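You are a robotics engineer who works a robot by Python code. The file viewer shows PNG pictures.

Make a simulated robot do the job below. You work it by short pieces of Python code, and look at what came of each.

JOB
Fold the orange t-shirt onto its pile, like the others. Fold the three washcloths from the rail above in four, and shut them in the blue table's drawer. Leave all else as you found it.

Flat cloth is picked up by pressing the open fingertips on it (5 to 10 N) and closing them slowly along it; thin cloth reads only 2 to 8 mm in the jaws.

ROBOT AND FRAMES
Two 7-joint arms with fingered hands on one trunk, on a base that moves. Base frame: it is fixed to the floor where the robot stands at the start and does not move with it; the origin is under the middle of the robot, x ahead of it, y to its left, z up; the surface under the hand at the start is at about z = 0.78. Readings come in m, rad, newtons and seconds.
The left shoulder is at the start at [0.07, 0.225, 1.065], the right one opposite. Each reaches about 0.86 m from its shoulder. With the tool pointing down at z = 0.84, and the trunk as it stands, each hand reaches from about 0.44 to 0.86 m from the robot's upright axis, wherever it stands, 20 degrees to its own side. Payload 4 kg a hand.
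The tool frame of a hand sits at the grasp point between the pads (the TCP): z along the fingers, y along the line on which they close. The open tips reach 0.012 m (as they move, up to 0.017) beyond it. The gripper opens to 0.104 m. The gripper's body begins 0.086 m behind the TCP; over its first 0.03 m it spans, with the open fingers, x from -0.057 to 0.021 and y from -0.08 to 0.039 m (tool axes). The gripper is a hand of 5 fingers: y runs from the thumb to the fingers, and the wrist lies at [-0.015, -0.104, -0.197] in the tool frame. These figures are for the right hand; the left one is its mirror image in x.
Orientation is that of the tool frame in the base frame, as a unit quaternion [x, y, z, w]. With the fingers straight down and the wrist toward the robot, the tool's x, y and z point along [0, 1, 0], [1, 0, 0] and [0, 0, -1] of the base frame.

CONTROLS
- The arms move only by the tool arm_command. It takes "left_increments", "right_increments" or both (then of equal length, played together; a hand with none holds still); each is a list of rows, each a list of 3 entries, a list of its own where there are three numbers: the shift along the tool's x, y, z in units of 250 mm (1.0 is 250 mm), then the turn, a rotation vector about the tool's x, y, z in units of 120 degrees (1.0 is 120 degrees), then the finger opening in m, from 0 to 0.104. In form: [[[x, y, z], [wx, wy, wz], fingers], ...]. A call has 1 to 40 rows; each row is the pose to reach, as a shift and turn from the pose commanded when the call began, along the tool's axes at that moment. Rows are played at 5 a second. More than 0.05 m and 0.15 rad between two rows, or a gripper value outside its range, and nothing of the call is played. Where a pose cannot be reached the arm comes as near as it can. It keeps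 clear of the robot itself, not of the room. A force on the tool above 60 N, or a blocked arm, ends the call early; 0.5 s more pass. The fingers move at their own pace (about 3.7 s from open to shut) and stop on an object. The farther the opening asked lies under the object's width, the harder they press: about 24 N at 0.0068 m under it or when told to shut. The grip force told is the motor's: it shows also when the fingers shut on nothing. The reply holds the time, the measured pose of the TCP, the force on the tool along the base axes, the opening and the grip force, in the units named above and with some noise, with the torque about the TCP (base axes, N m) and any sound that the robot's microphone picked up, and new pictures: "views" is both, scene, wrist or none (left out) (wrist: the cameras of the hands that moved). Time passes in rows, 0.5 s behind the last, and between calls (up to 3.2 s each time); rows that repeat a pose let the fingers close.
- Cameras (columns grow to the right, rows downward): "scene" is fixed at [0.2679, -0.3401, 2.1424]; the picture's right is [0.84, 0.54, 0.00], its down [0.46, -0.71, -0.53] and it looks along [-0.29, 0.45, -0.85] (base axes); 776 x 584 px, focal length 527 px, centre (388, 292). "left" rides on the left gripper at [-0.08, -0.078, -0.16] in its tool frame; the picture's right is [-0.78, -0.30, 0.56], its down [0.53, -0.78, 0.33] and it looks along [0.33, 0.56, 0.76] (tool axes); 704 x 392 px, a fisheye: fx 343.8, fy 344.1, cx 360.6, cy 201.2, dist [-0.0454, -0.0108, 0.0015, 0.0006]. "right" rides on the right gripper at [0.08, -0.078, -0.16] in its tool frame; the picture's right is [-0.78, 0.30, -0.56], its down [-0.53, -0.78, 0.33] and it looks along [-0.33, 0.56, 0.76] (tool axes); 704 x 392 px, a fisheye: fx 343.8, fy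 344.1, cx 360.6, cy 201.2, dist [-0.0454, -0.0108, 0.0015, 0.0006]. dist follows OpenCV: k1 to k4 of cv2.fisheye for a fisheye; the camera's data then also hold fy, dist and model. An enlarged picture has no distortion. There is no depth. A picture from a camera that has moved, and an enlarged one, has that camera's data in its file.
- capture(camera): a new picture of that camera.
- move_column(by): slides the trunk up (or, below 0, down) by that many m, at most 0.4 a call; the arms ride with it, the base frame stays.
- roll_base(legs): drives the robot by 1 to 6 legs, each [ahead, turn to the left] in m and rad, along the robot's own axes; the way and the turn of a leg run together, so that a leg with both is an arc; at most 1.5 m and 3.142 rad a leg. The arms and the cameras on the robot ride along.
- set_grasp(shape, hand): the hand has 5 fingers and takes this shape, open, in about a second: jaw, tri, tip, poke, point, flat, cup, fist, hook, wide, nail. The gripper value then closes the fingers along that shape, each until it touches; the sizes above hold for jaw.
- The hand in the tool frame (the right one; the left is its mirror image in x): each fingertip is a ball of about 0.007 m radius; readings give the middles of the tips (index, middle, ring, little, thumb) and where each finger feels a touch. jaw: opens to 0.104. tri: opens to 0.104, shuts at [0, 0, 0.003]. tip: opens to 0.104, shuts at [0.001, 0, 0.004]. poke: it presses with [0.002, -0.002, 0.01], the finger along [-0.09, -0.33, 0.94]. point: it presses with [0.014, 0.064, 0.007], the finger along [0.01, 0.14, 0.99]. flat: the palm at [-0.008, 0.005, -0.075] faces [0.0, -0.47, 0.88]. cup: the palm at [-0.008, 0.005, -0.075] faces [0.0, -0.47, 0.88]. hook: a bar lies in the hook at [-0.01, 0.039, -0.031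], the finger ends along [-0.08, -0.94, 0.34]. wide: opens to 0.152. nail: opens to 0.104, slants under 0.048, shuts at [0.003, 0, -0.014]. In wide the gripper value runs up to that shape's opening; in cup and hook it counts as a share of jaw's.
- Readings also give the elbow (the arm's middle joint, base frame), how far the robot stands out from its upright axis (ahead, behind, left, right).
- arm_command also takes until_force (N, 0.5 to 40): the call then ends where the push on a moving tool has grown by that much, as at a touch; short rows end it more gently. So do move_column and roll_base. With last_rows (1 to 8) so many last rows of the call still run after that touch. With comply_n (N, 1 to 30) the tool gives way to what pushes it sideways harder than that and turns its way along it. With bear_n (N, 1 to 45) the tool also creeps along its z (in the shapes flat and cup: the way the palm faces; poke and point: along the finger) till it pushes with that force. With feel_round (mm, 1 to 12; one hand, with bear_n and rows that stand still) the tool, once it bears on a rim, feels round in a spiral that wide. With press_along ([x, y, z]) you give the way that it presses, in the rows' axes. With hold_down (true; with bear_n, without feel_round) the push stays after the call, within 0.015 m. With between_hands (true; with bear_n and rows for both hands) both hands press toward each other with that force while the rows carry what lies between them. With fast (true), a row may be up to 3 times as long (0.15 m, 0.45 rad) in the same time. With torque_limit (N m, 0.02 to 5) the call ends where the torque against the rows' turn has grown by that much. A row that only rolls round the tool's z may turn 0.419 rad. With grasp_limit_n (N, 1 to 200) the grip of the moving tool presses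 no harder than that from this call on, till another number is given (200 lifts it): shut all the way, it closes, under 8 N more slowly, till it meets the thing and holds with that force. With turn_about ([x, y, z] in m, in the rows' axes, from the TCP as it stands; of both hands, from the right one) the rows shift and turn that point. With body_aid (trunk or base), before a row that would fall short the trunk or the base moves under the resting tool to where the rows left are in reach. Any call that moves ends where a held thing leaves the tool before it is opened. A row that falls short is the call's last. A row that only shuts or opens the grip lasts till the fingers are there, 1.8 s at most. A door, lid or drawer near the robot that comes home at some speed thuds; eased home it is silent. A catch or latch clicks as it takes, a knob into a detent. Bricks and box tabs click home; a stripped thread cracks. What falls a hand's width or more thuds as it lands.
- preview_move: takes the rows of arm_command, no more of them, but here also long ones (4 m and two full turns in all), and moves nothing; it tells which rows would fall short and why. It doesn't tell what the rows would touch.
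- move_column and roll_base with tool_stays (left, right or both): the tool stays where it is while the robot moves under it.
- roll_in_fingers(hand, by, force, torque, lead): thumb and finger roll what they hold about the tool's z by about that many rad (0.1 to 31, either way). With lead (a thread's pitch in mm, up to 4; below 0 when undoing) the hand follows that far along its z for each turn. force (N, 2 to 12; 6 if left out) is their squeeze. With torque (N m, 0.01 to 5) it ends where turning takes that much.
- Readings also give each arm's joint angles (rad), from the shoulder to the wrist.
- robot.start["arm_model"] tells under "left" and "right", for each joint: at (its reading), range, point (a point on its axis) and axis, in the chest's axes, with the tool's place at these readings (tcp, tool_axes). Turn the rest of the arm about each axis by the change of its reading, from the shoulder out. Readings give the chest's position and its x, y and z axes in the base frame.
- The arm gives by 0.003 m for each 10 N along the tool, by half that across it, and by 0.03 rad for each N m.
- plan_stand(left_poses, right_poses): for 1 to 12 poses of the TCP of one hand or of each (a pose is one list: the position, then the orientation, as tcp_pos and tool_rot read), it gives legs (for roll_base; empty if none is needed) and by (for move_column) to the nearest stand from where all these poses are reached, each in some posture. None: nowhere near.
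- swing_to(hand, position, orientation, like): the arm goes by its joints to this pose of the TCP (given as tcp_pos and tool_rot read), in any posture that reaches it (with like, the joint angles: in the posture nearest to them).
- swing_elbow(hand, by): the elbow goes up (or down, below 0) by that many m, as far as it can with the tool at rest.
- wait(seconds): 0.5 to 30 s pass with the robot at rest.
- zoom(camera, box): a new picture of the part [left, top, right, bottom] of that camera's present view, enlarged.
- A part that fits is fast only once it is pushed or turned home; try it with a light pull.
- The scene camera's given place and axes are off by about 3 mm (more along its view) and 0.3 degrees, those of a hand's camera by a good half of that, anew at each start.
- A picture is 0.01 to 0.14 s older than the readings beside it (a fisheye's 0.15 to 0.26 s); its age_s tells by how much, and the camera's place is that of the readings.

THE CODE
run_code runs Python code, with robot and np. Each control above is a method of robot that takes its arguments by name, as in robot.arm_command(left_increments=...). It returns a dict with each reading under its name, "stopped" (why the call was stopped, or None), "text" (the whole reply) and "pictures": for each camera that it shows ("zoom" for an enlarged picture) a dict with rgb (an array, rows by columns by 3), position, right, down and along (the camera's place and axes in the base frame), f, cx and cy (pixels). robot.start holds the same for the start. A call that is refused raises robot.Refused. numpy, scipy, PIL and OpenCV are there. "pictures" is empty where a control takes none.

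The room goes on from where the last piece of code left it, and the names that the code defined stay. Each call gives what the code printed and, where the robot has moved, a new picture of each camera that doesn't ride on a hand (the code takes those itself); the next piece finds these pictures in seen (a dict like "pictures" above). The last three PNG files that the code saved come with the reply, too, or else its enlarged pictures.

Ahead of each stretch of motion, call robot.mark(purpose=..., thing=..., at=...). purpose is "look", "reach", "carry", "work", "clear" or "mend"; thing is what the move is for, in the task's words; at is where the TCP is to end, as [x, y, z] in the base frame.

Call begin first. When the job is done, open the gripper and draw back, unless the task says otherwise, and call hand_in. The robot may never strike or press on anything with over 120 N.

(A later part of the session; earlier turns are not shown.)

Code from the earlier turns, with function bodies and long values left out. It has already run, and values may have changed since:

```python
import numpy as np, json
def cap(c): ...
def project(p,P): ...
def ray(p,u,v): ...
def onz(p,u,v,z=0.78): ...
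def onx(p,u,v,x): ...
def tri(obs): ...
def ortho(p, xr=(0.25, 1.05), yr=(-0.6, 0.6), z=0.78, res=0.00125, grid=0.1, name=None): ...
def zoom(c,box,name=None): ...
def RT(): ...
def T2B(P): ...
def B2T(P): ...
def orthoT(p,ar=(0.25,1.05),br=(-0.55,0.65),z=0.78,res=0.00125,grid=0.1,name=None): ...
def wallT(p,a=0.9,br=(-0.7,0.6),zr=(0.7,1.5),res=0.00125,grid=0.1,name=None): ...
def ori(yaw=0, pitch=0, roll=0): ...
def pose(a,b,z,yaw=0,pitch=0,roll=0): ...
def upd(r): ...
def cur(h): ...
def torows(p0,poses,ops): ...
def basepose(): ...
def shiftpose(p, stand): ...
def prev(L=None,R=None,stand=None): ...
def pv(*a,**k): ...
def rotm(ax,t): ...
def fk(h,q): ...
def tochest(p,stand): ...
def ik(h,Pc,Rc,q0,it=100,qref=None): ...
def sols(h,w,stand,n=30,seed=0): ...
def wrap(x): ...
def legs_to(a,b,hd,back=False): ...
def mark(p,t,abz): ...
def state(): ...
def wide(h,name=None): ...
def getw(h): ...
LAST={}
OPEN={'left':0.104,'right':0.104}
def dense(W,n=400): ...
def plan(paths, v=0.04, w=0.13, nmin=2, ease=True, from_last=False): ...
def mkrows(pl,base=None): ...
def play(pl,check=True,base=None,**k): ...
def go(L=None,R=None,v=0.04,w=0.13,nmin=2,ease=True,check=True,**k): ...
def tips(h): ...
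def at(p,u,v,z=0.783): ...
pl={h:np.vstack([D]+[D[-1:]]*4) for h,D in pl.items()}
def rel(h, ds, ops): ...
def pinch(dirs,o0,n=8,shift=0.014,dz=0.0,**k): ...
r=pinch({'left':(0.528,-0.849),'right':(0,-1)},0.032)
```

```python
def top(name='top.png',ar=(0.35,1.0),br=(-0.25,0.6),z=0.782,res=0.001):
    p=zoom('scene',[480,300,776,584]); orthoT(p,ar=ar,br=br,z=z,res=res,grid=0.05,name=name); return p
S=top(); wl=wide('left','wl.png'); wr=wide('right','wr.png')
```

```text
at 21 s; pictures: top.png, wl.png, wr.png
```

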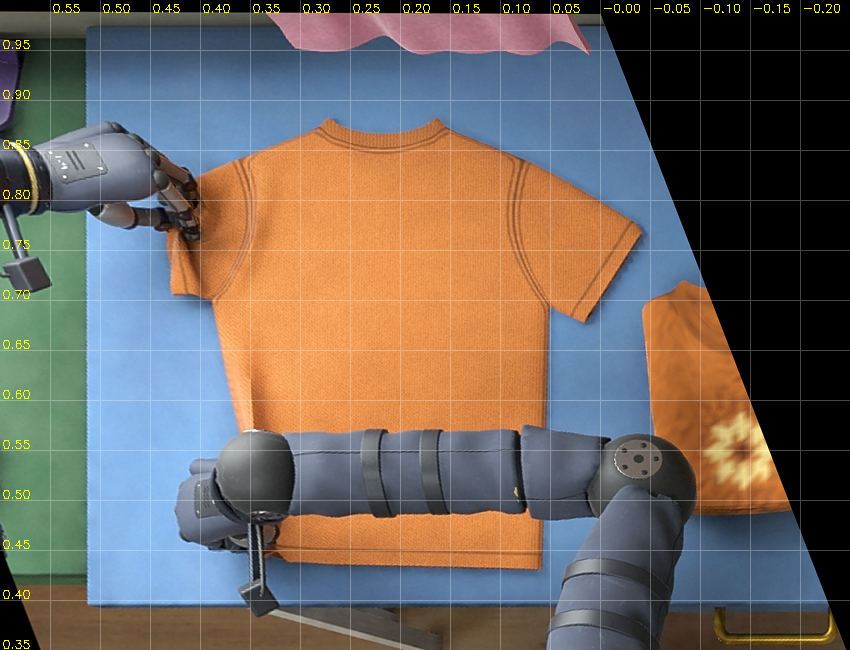

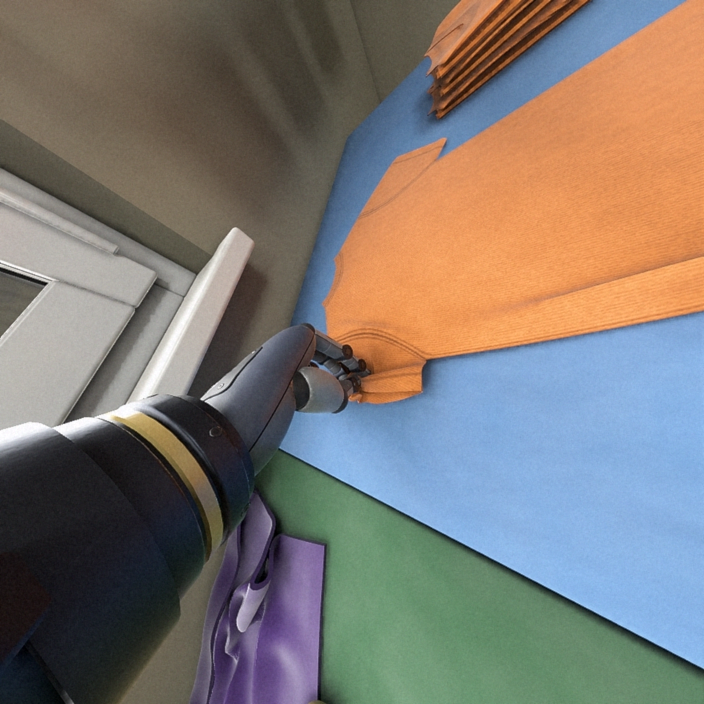

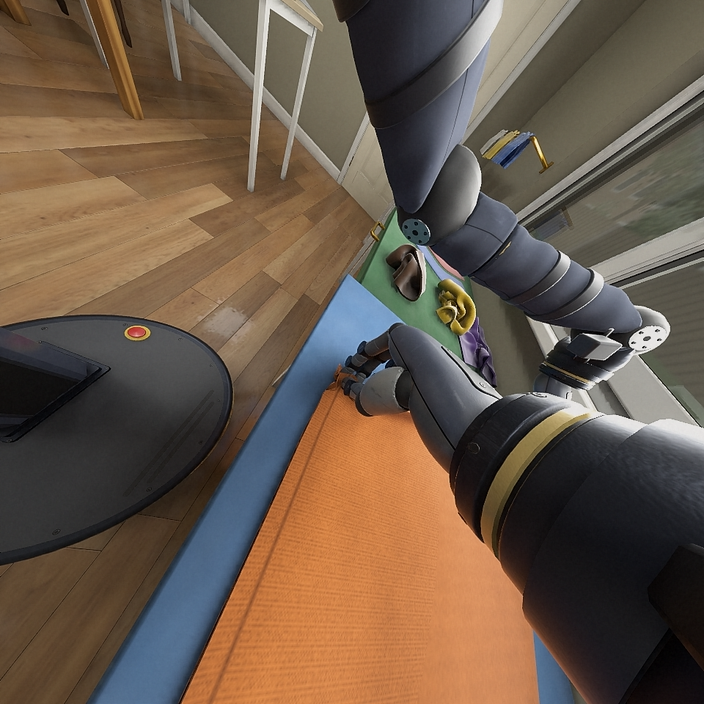

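```python
mark('work','orange t-shirt: fold left side in',(0.768,0.215,0.815))
LAST['left']=getw('left'); LAST['right']=getw('right')
r=go(L=[(0.768,0.405,0.842,-64,-5,0,0),(0.768,0.32,0.882,-80,-18,0,0),(0.768,0.25,0.858,-92,-28,0,0),(0.768,0.215,0.818,-98,-32,0,0)],
     R=[(0.455,0.332,0.818,90,5,0,0),(0.455,0.312,0.838,90,14,0,0),(0.455,0.288,0.832,90,22,0,0),(0.455,0.272,0.816,90,25,0,0)],v=0.02,w=0.1)
state()
S=top(); wl=wide('left','wl.png'); zr=zoom('right',[130,60,520,392],'zr.png')
```

```text
NOT PLAYED: ['left hand would fall short: row 14, 15, 16 (row 14: the arm is stretched; short by 0.016 m and 0.035 rad; no clear posture reaches the last pose from here; it does with the base 0.1 m ahead and 0.0 to the left; it does with the tool turned by [0.017, -0.436, -0.279] rad about the base axes; with body_aid the robot looks for a place from which the rows are in reach)', 'left fingertips at the last pose, as now bent (base frame): [[0.696, 0.359, 0.809], [0.722, 0.358, 0.807], [0.737, 0.363, 0.814], [0.753, 0.356, 0.824], [0.71, 0.356, 0.814]]']
left abz [0.7684 0.4212 0.7933] y [ 0.53 -0.85  0.01] z [ 0.01 -0.01 -1.  ] open 0.0037 grip 24.1 F [-1.6  0.3  1.4] q [0.988, 0.475, -0.531, 1.072, 1.204, -1.405, -0.805] elbow [0.43 0.56 0.92]
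right abz [0.4553 0.3349 0.7934] y [0. 1. 0.] z [-0.01  0.   -1.  ] open 0.0068 grip 24.4 F [-1.6  3.3  6. ] q [1.157, 0.194, -1.405, 1.894, 1.168, -1.122, 0.072] elbow [ 0.47 -0.08  0.94]
base [0.102 0.191 0.288] chest z 1.0649 stopped None t 16.6
at 21 s; pictures: scene, top.png, wl.png, zr.png
```

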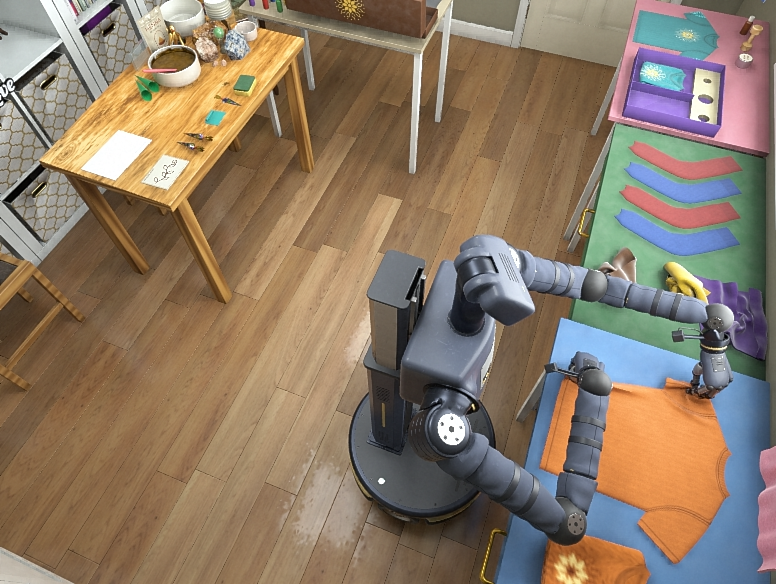

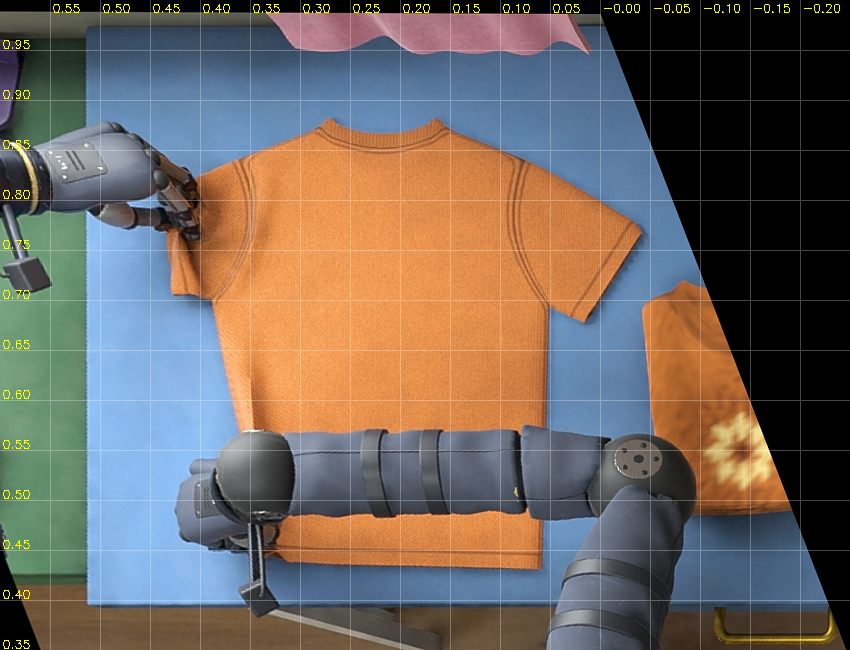

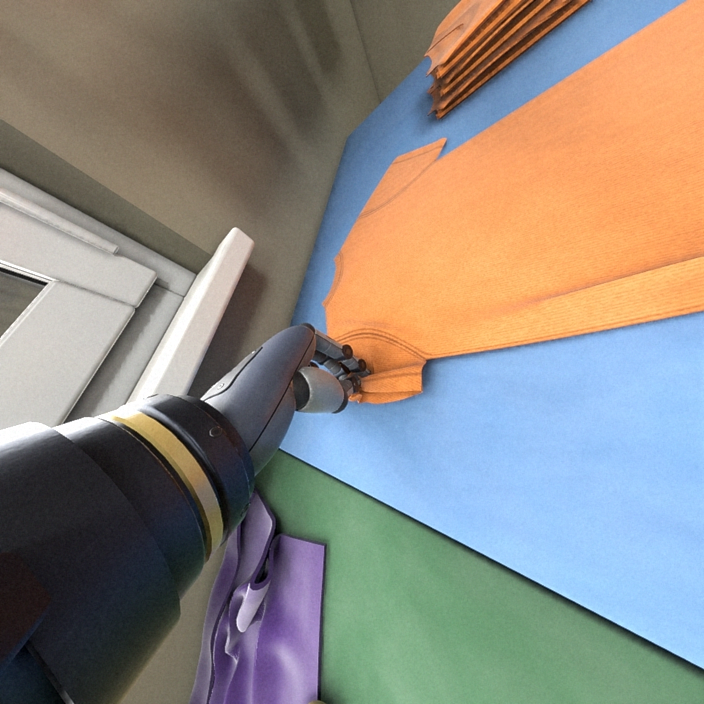

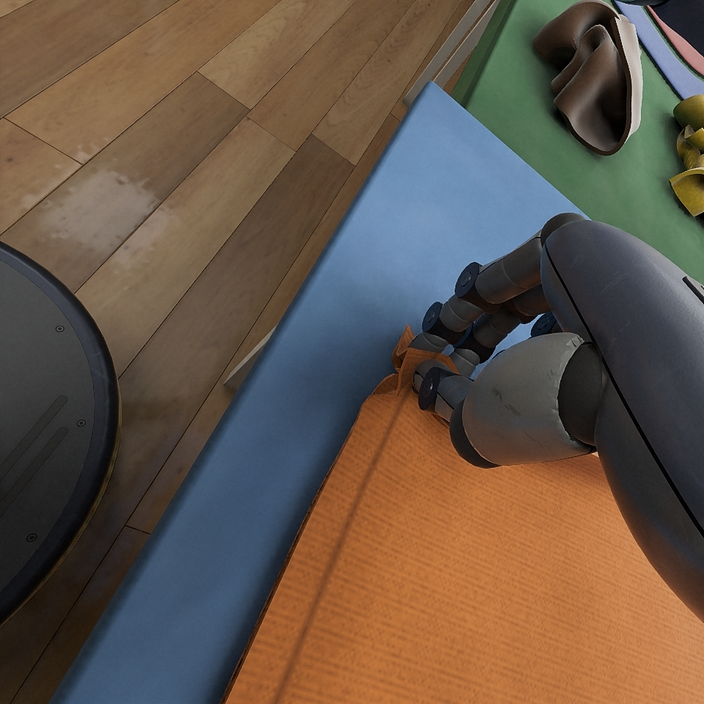

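```python
_play=play
def play(pl,check=True,base=None,**k):
    n=len(next(iter(pl.values())))
    if n>40:
        m=n//2; r=play({h:D[:m] for h,D in pl.items()},check,base,**k)
        if r['stopped']: return r
        return play({h:D[m:] for h,D in pl.items()},check,None,**k)
    kw=mkrows(pl,base)
    if check:
        t=robot.preview_move(**kw)['text']
        if 'every row is in reach' not in t:
            raise RuntimeError('NOT PLAYED: '+' | '.join(l for l in t.split('\n') if 'fingertips at' not in l))
    r=upd(robot.arm_command(**kw,**k))
    for h,D in pl.items():
        LAST[h]=D[-1].copy(); OPEN[h]=D[-1][6]
    if r['stopped']: print('STOPPED:',r['stopped'])
    return r
r=go(L=[(0.768,0.405,0.842,-64,-5,3,0),(0.768,0.32,0.882,-78,-16,9,0),(0.768,0.25,0.858,-86,-24,14,0),(0.768,0.215,0.818,-90,-27,16,0)],
     R=[(0.455,0.332,0.818,90,5,0,0),(0.455,0.312,0.838,90,14,0,0),(0.455,0.288,0.832,90,22,0,0),(0.455,0.272,0.816,90,25,0,0)],v=0.02,w=0.1)
state()
S=top(); wl=wide('left','wl.png'); zr=zoom('right',[130,60,520,392],'zr.png')
```

```text
left abz [0.7677 0.2147 0.814 ] y [-0.01 -0.89 -0.45] z [ 0.28  0.43 -0.86] open 0.0 grip 24.2 F [-2.4 -1.7  2.4] q [1.25, 0.007, -0.948, 0.904, 0.922, -1.52, -1.019] elbow [0.49 0.4  0.97]
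right abz [0.4556 0.2718 0.8142] y [-0.    0.91  0.42] z [-0.    0.42 -0.91] open 0.005 grip 23.5 F [1.  1.7 0.8] q [0.913, 0.606, -1.253, 2.131, 1.316, -0.709, -0.274] elbow [ 0.4 -0.2  0.9]
base [0.102 0.191 0.288] chest z 1.0648 stopped None t 24.5
at 24 s; pictures: scene, top.png, wl.png, zr.png
```

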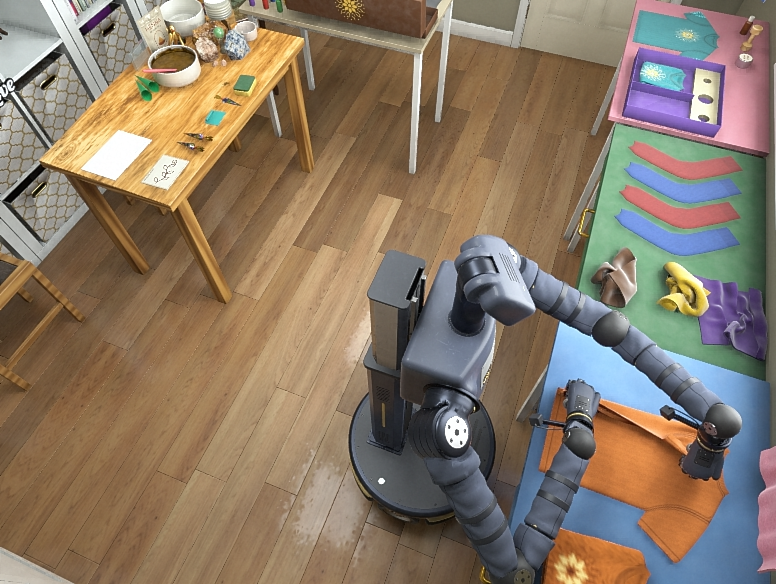

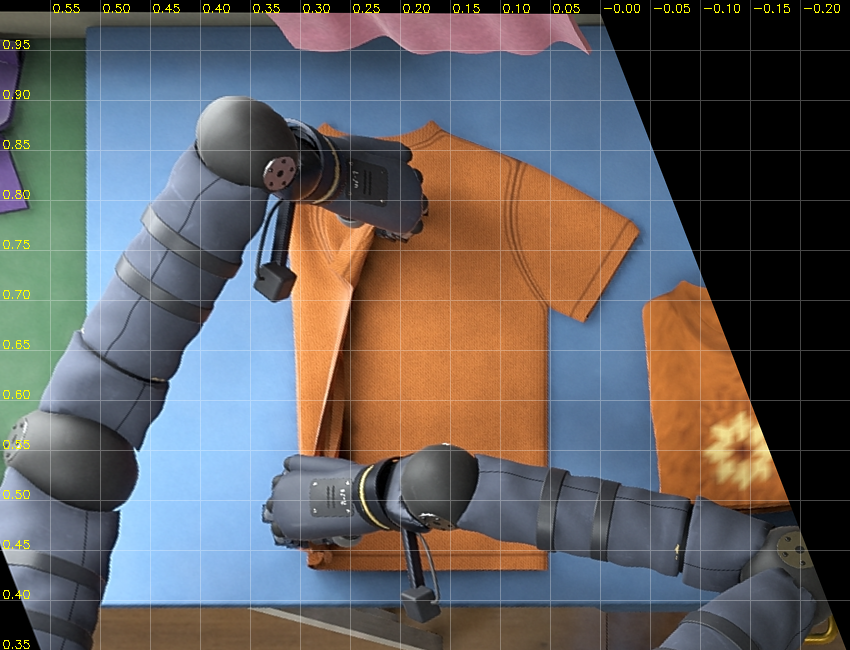

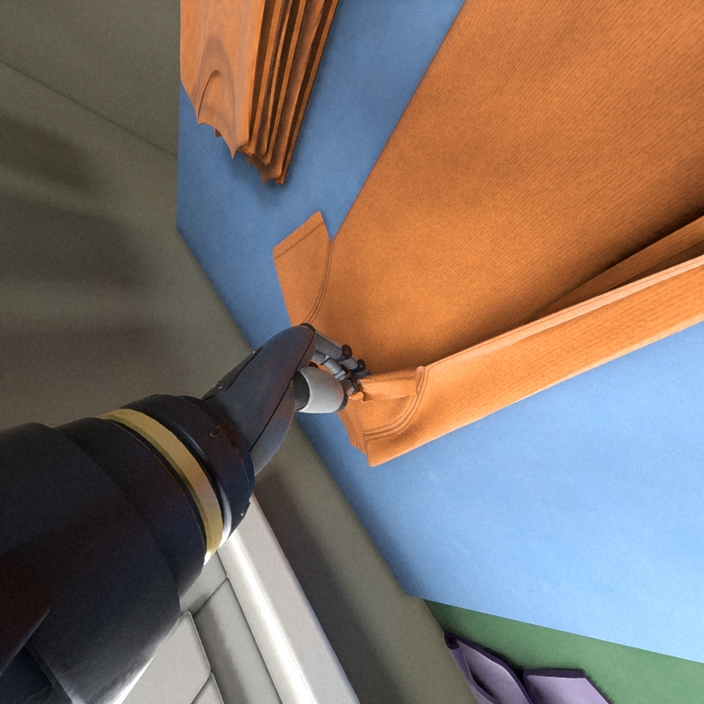

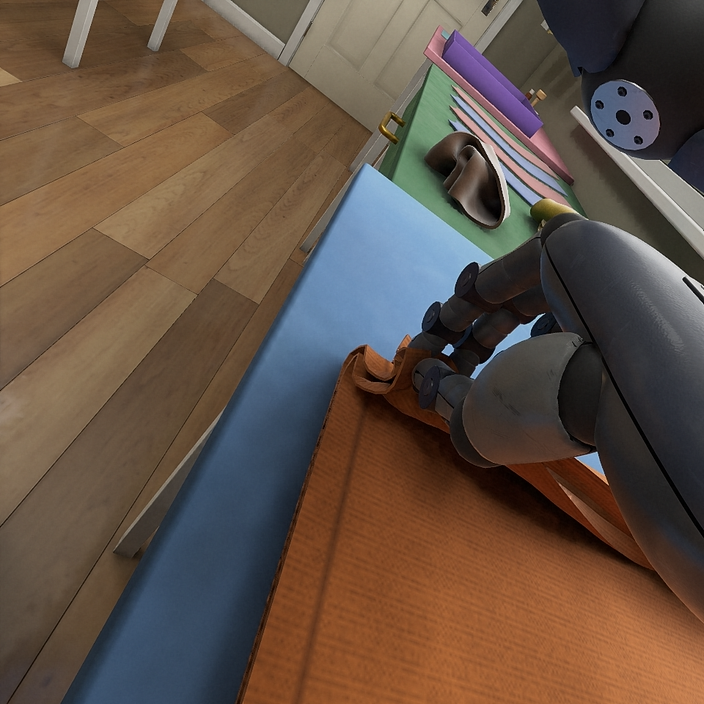

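```python
mark('work','orange t-shirt: lay left edge down',(0.768,0.20,0.817))
r=go(L=[(0.768,0.200,0.817,-90,-27,16,0.03)],R=[(0.455,0.259,0.816,90,22,0,0.03)],nmin=6,ease=False)
state()
S=top(); zl=zoom('left',[190,60,580,392],'zl.png'); zr=zoom('right',[130,60,520,392],'zr.png')
```

```text
left abz [0.7684 0.2005 0.8173] y [ 0.   -0.89 -0.45] z [ 0.27  0.44 -0.86] open 0.0291 grip 0.1 F [-1.   2.1  0.2] q [1.269, -0.033, -0.949, 0.857, 0.913, -1.513, -1.007] elbow [0.49 0.39 0.98]
right abz [0.4547 0.2584 0.8163] y [0.   0.93 0.37] z [ 0.01  0.37 -0.93] open 0.0304 grip 0.1 F [ 0.   1.5 -0.5] q [0.942, 0.627, -1.251, 2.161, 1.302, -0.764, -0.229] elbow [ 0.4  -0.21  0.91]
base [0.102 0.191 0.288] chest z 1.0648 stopped None t 26.1
at 26 s; pictures: scene, top.png, zl.png, zr.png
```

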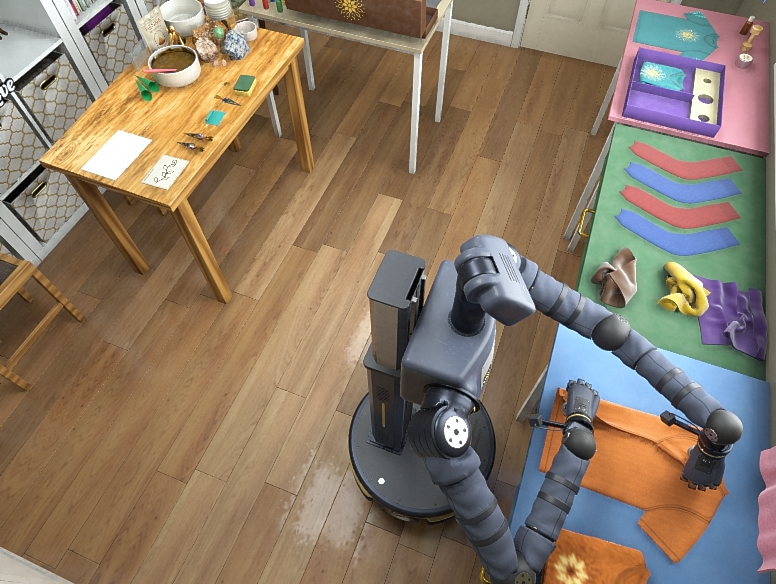

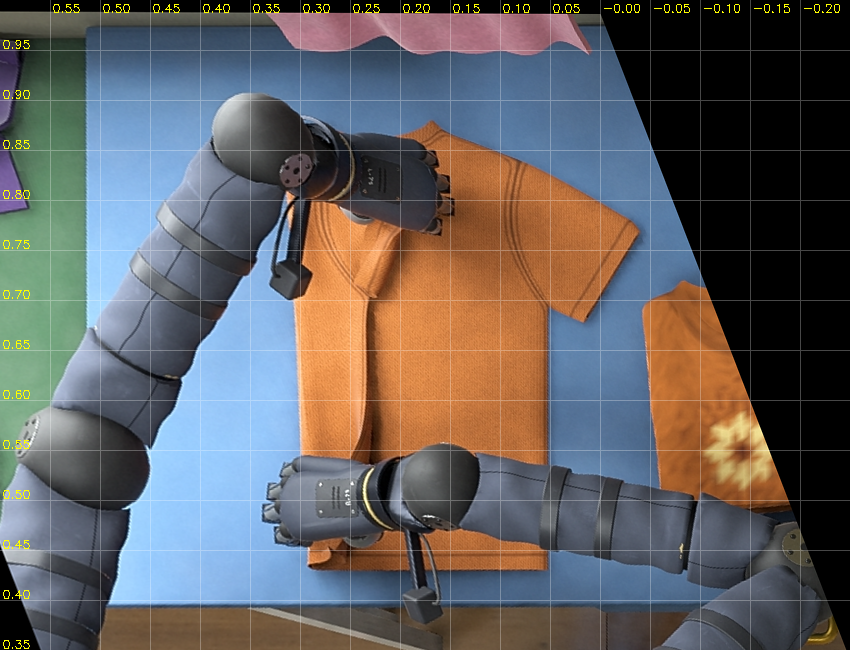

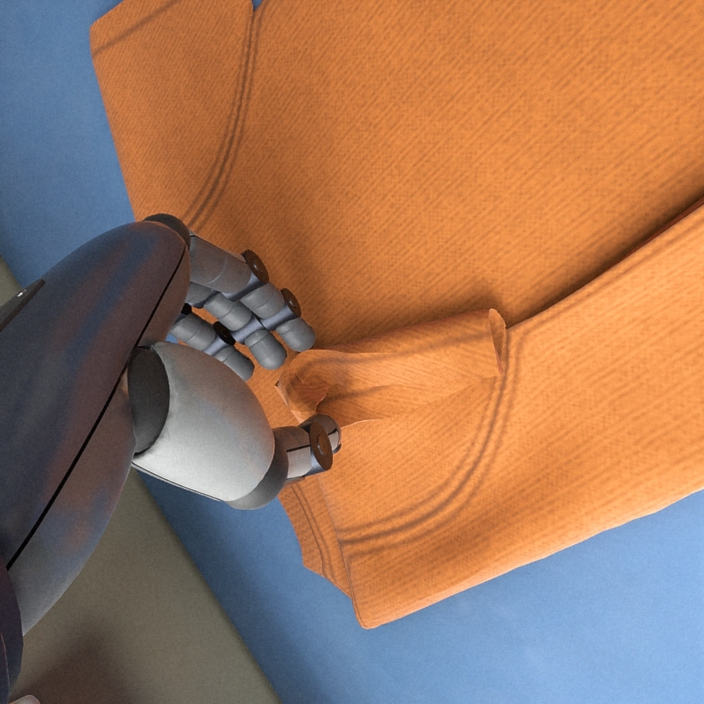

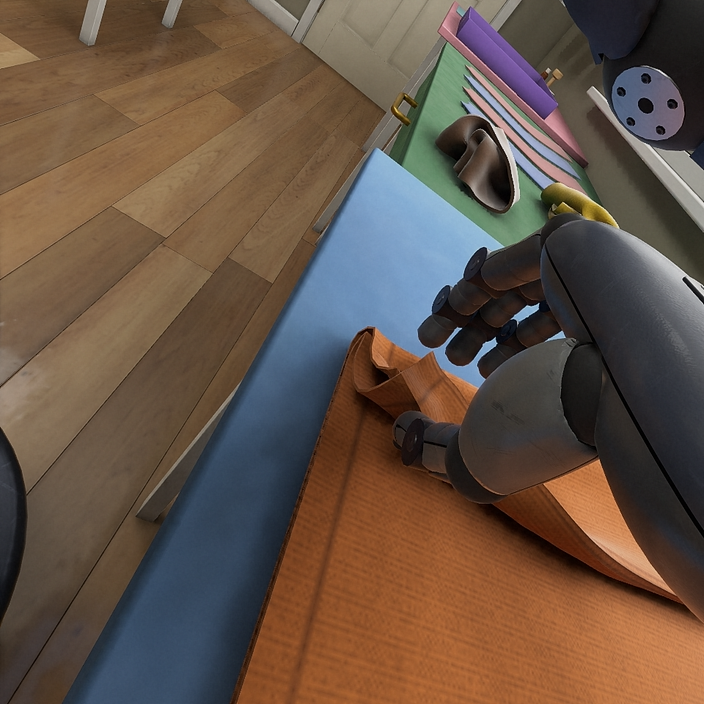

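```python
for z in (0.793,0.80):
    print(z,'cuff edge',at(zl,320,415,z),at(zl,497,375,z),'U',at(zl,300,350,z),at(zl,490,310,z),'tipcorner',at(zl,276,385,z))
    print(z,'hem corner',at(zr,433,351,z),at(zr,357,390,z),at(zr,372,327,z))
print('fold',at(zl,365,628,0.786),at(zl,700,490,0.786))
print(tips('left'),tips('right'))
z8=zoom('scene',[520,370,640,470],'z8.png'); z9=zoom('scene',[640,400,760,500],'z9.png')
```

```text
0.793 cuff edge [0.7915 0.2196 0.793 ] [0.7105 0.2463 0.793 ] U [0.7774 0.1893 0.793 ] [0.6962 0.2252 0.793 ] tipcorner [0.8029 0.1947 0.793 ]
0.793 hem corner [0.4686 0.3003 0.793 ] [0.4321 0.2513 0.793 ] [0.4308 0.2908 0.793 ]
0.8 cuff edge [0.7858 0.2192 0.8   ] [0.708  0.2449 0.8   ] U [0.7723 0.1901 0.8   ] [0.6943 0.2246 0.8   ] tipcorner [0.7968 0.1952 0.8   ]
0.8 hem corner [0.4639 0.2917 0.8   ] [0.4292 0.2452 0.8   ] [0.428  0.2827 0.8   ]
fold [0.8594 0.3231 0.786 ] [0.6855 0.3127 0.786 ]
[[0.7634 0.1833 0.8025]
 [0.7802 0.1813 0.8063]
 [0.7941 0.1757 0.8141]
 [0.8068 0.1679 0.8261]
 [0.7689 0.2219 0.825 ]] [[0.4491 0.2809 0.8205]
 [0.4653 0.2795 0.8207]
 [0.4817 0.279  0.8243]
 [0.4981 0.2763 0.8364]
 [0.4546 0.2381 0.8052]]
at 26 s; pictures: z8.png, z9.png
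```

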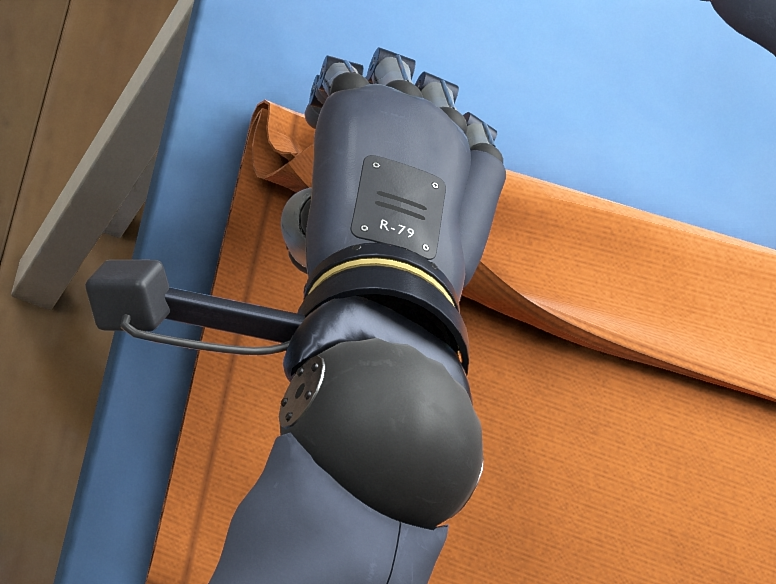

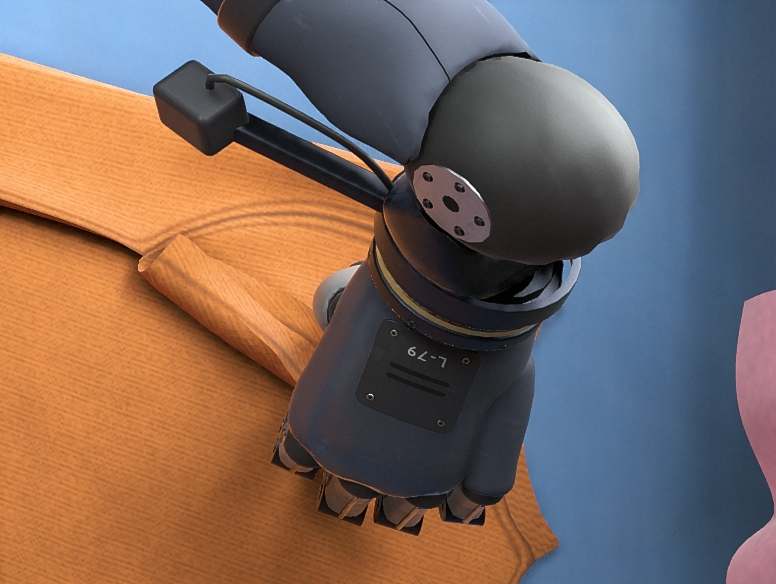

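```python
mark('work','orange t-shirt: stroke the left edge flat',(0.74,0.12,0.84))
r=go(L=[(0.762,0.221,0.813,-90,-3,10,0.03),(0.760,0.215,0.8045,-90,12,8,0.03),(0.752,0.18,0.805,-90,12,8,0.03),(0.745,0.145,0.807,-90,12,8,0.03),(0.735,0.13,0.84,-88,8,8,0.03)],
     R=[(0.453,0.262,0.814,90,5,0,0.03),(0.453,0.253,0.811,90,-10,0,0.03),(0.453,0.22,0.808,90,-10,0,0.03),(0.453,0.185,0.808,90,-10,0,0.03),(0.46,0.16,0.84,88,-5,0,0.03)],v=0.015,w=0.14)
state()
S=top(); zl=wide('left','zl.png'); zr=wide('right','zr.png')
```

```text
left abz [0.7348 0.1295 0.8398] y [ 0.03 -0.99  0.14] z [ 0.15 -0.13 -0.98] open 0.0298 grip 0.0 F [-0.3 -0.1 -1.3] q [1.079, 0.035, -0.681, 1.068, 1.192, -1.346, -0.929] elbow [0.47 0.42 0.92]
right abz [0.4601 0.16   0.8393] y [ 0.03  1.   -0.09] z [-0.   -0.09 -1.  ] open 0.0304 grip 0.1 F [-0.2  0.7  1.3] q [1.229, 0.689, -1.271, 2.225, 1.436, -1.234, -0.056] elbow [ 0.43 -0.23  0.98]
base [0.102 0.191 0.288] chest z 1.0651 stopped None t 29.7
at 30 s; pictures: scene, top.png, zl.png, zr.png
```

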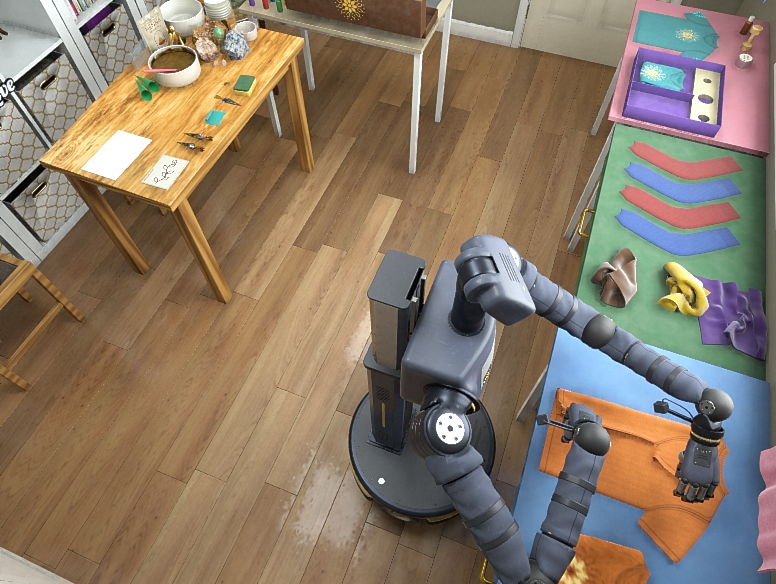

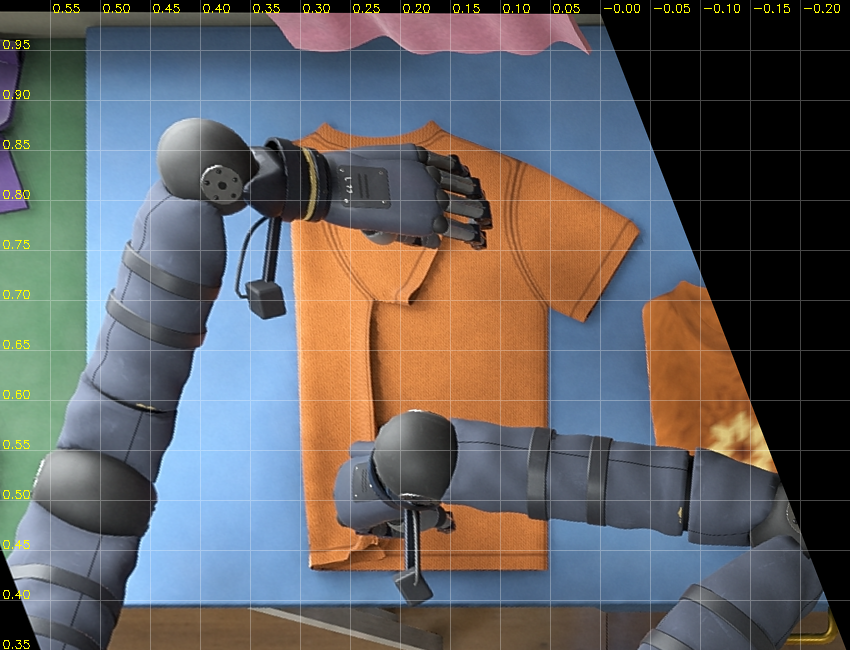

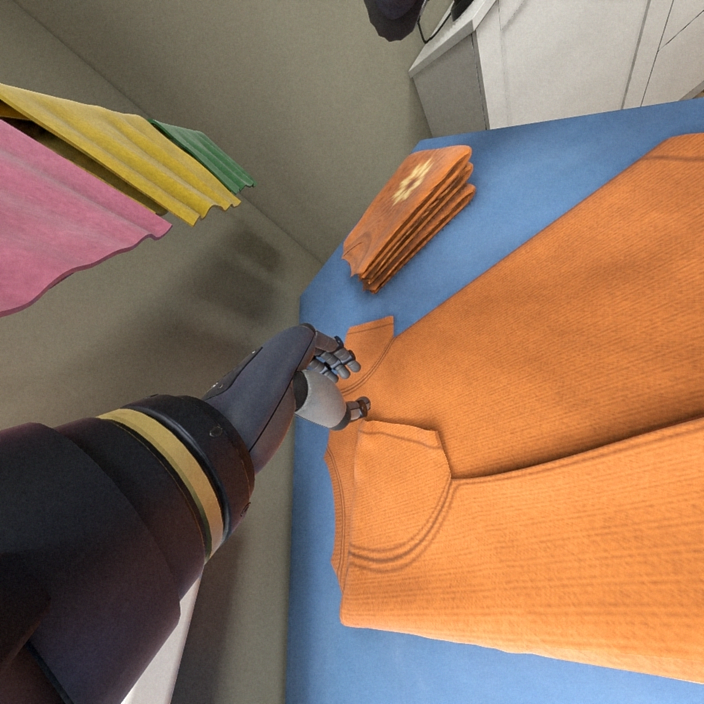

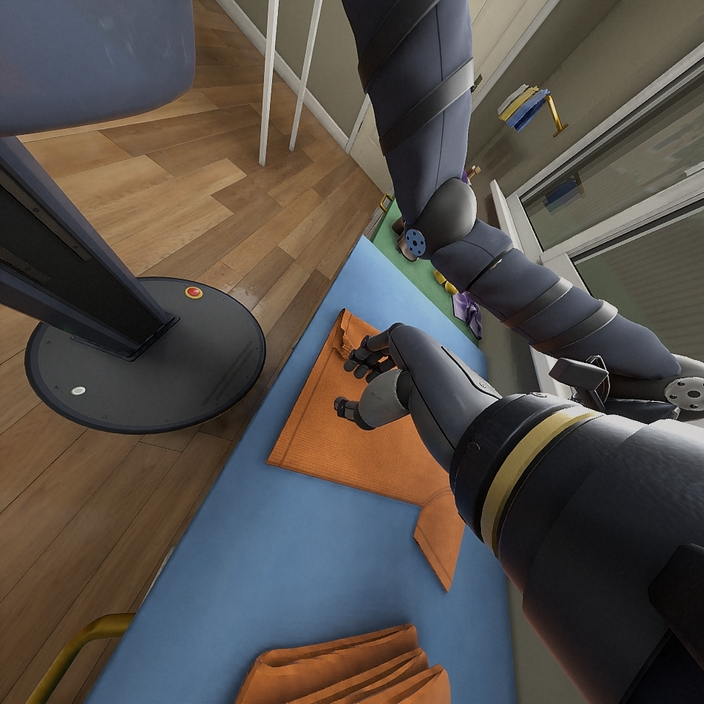

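```python
print('hem R',at(zr,269,463),'sleeve tip',at(zr,449,591),at(zl,347,325),'low',at(zr,414,535),at(zl,393,317))
mark('reach','orange t-shirt: right sleeve and hem corner',(0.741,0.003,0.815))
r=go(L=[(0.67,0.19,0.87,-85,0,0,0.027),(0.54,0.18,0.87,-85,0,0,0.027),(0.452,0.095,0.835,-90,0,0,0.027),(0.448,0.081,0.812,-90,0,0,0.027)],
     R=[(0.52,0.03,0.875,75,0,0,0.027),(0.64,-0.025,0.875,62,0,0,0.027),(0.735,-0.002,0.835,58,0,0,0.027),(0.741,0.003,0.812,58,0,0,0.027)])
state(); print(tips('left'),tips('right'))
zl=zoom('left',[250,120,520,392],'zl.png'); zr=zoom('right',[190,120,460,392],'zr.png')
```

```text
hem R [0.4302 0.0574 0.783 ] sleeve tip [ 0.7709 -0.0349  0.783 ] [ 0.768 -0.046  0.783] low [0.6767 0.0209 0.783 ] [0.6746 0.0242 0.783 ]
left abz [0.4478 0.0802 0.8126] y [ 0.01 -1.   -0.01] z [ 0.    0.01 -1.  ] open 0.0273 grip 0.0 F [-1.9  0.6 -0.5] q [0.862, 0.157, -1.072, 2.007, 1.035, -1.477, -0.061] elbow [0.42 0.45 0.86]
right abz [0.7417 0.0032 0.8108] y [ 0.53  0.85 -0.  ] z [-0. -0. -1.] open 0.027 grip 0.1 F [-0.7  0.7  2.5] q [1.216, 0.702, -1.143, 1.295, 1.581, -1.115, -0.55] elbow [ 0.42 -0.23  0.98]
base [0.102 0.191 0.288] chest z 1.0651 stopped None t 32.9
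[[0.442  0.0596 0.8087]
 [0.4589 0.0593 0.8086]
 [0.4749 0.0591 0.813 ]
 [0.4902 0.0565 0.8245]
 [0.4479 0.1014 0.8097]] [[ 7.472e-01  2.320e-02  8.074e-01]
 [ 7.622e-01  1.530e-02  8.069e-01]
 [ 7.756e-01  7.100e-03  8.110e-01]
 [ 7.907e-01  3.000e-04  8.223e-01]
 [ 7.302e-01 -1.440e-02  8.069e-01]]
at 33 s; pictures: scene, zl.png, zr.png
```

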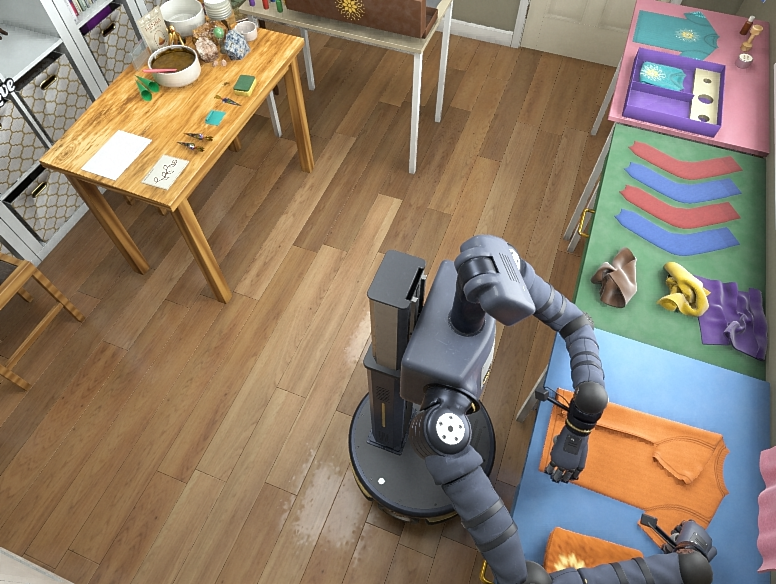

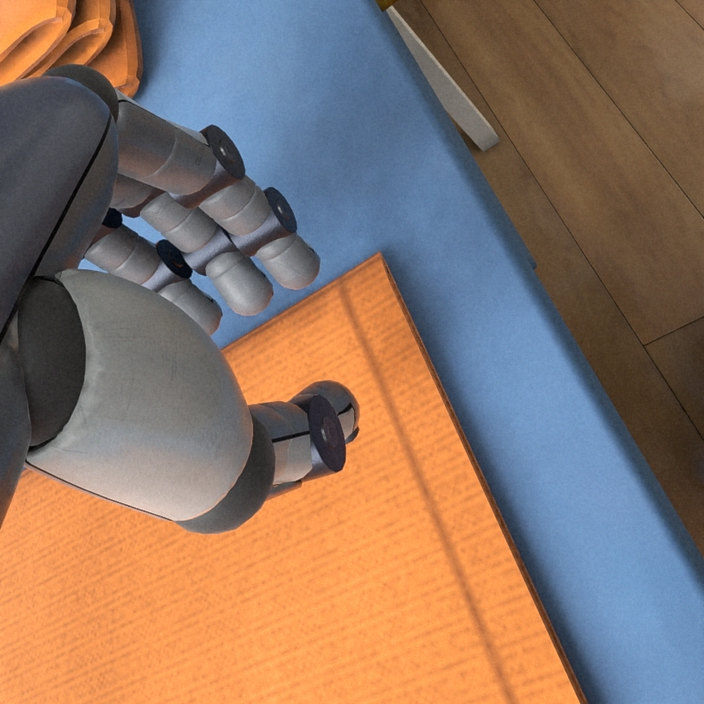

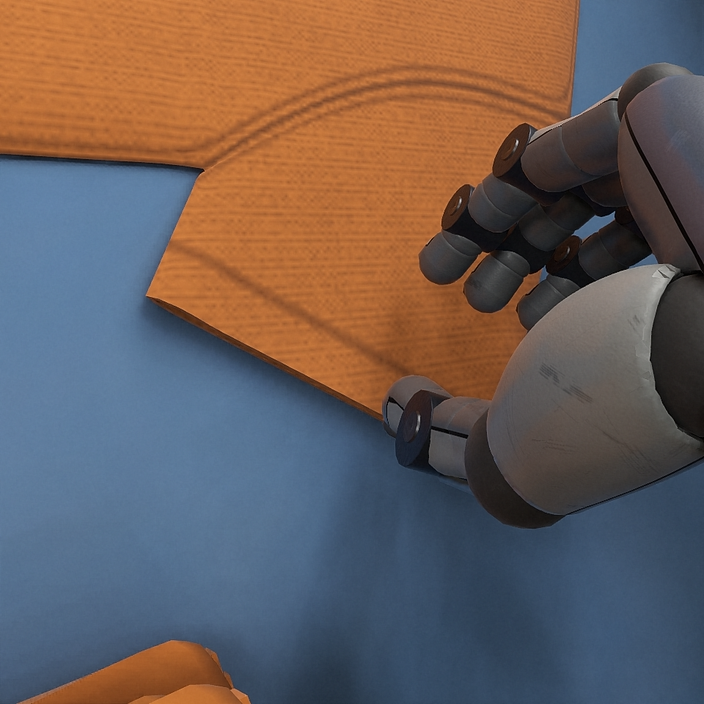

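```python
np.set_printoptions(suppress=True,linewidth=160)
print('hem',at(zl,380,253),at(zl,225,350),'sleeve edge',at(zr,147,295),at(zr,380,417))
r=upd(robot.swing_elbow(hand='left',by=0.11)); state()
```

```text
hem [0.4266 0.0602 0.783 ] [0.4894 0.061  0.783 ] sleeve edge [0.673  0.0207 0.783 ] [ 0.7335 -0.0168  0.783 ]
left abz [0.4479 0.0804 0.8125] y [ 0.01 -1.   -0.01] z [ 0.    0.01 -1.  ] open 0.0273 grip 0.1 F [-1.5  0.4  0.1] q [1.241, 0.281, -1.433, 2.007, 1.225, -1.103, 0.12] elbow [0.47 0.49 0.96]
right abz [0.7416 0.003  0.8108] y [ 0.53  0.85 -0.  ] z [-0. -0. -1.] open 0.027 grip 0.0 F [1.  1.6 1.5] q [1.216, 0.702, -1.143, 1.295, 1.581, -1.114, -0.55] elbow [ 0.42 -0.23  0.98]
base [0.102 0.191 0.288] chest z 1.0654 stopped None t 34.1
at 34 s; pictures: scene
```

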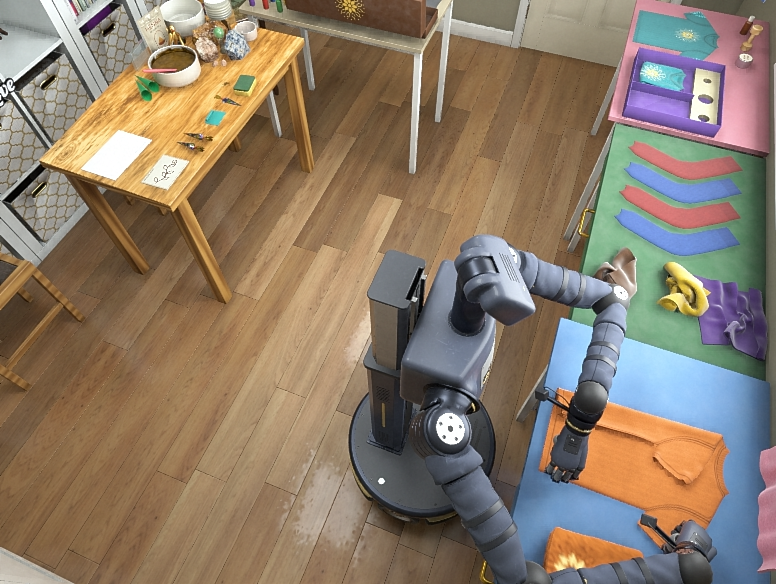

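```python
mark('reach','orange t-shirt: right sleeve and hem corner',(0.743,0.0055,0.793))
r=go(L=[(0.448,0.0835,0.797,-90,0,0,0.027),(0.448,0.0835,0.7915,-90,0,0,0.027)],R=[(0.743,0.0055,0.797,58,0,0,0.027),(0.743,0.0055,0.7918,58,0,0,0.027)],v=0.006)
state()
```

```text
left abz [0.4479 0.0837 0.7931] y [-0. -1.  0.] z [ 0. -0. -1.] open 0.0276 grip 0.0 F [-0.9  1.   4. ] q [1.199, 0.3, -1.456, 2.002, 1.19, -1.068, 0.087] elbow [0.47 0.5  0.95]
right abz [0.7432 0.0059 0.7945] y [0.53 0.85 0.01] z [ 0.01  0.   -1.  ] open 0.027 grip 0.1 F [ 0.3 -0.1  6.2] q [1.185, 0.691, -1.141, 1.283, 1.569, -1.077, -0.567] elbow [ 0.42 -0.23  0.97]
base [0.102 0.191 0.288] chest z 1.0656 stopped None t 35.7
at 36 s; pictures: scene
```

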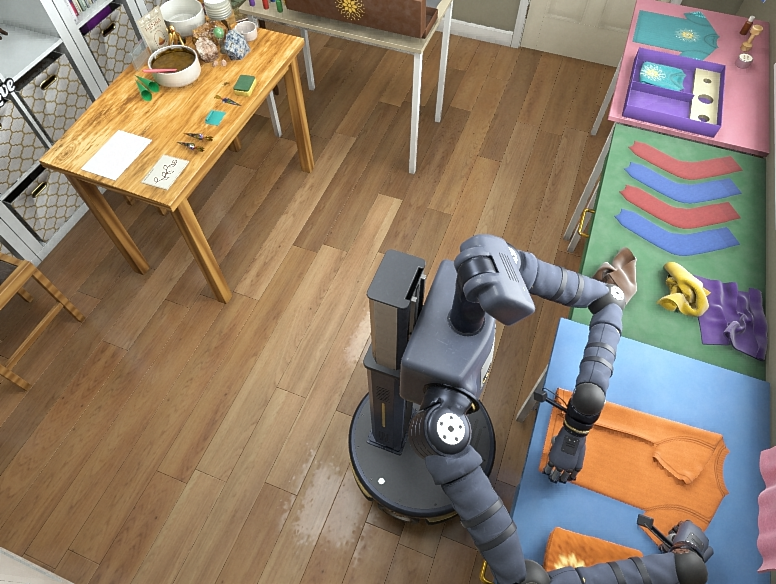

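```python
def pinch(dirs,o0,n=7,shift=0.014,dz=None,**k):
    kw={}
    s=np.r_[np.linspace(0,1,n+1)[1:],1,1]
    for h,d in dirs.items():
        d=np.array([d[0],d[1],0.]); o=o0[h] if isinstance(o0,dict) else o0
        z=0 if dz is None else dz[h]
        kw[h+'_increments']=rel(h,[d*shift*x+np.array([0,0,z]) for x in s],[o*(1-x) for x in s])
    r=upd(robot.arm_command(**kw,**k))
    for h in dirs: OPEN[h]=0.0
    return r
mark('work','orange t-shirt: pinch right edge',(0.75,0.018,0.793))
r=pinch({'left':(0,1),'right':(0.528,0.849)},0.027,shift=0.014,dz={'left':-0.001,'right':-0.0005})
state()
S=top(); zl=zoom('left',[250,120,520,392],'zl.png'); zr=zoom('right',[190,120,460,392],'zr.png')
```

```text
left abz [0.4476 0.0973 0.793 ] y [-0.   -1.    0.01] z [ 0.   -0.01 -1.  ] open 0.0034 grip 24.2 F [ 0.6 -1.7  5.7] q [1.194, 0.346, -1.449, 2.033, 1.201, -1.063, 0.073] elbow [0.46 0.51 0.95]
right abz [0.7507 0.0182 0.794 ] y [0.53 0.85 0.01] z [ 0.01  0.01 -1.  ] open 0.0043 grip 24.3 F [-0.3 -0.5  5.5] q [1.21, 0.658, -1.175, 1.248, 1.574, -1.061, -0.562] elbow [ 0.43 -0.22  0.98]
base [0.102 0.191 0.288] chest z 1.0651 stopped None t 38.0
at 38 s; pictures: scene, top.png, zl.png, zr.png
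```

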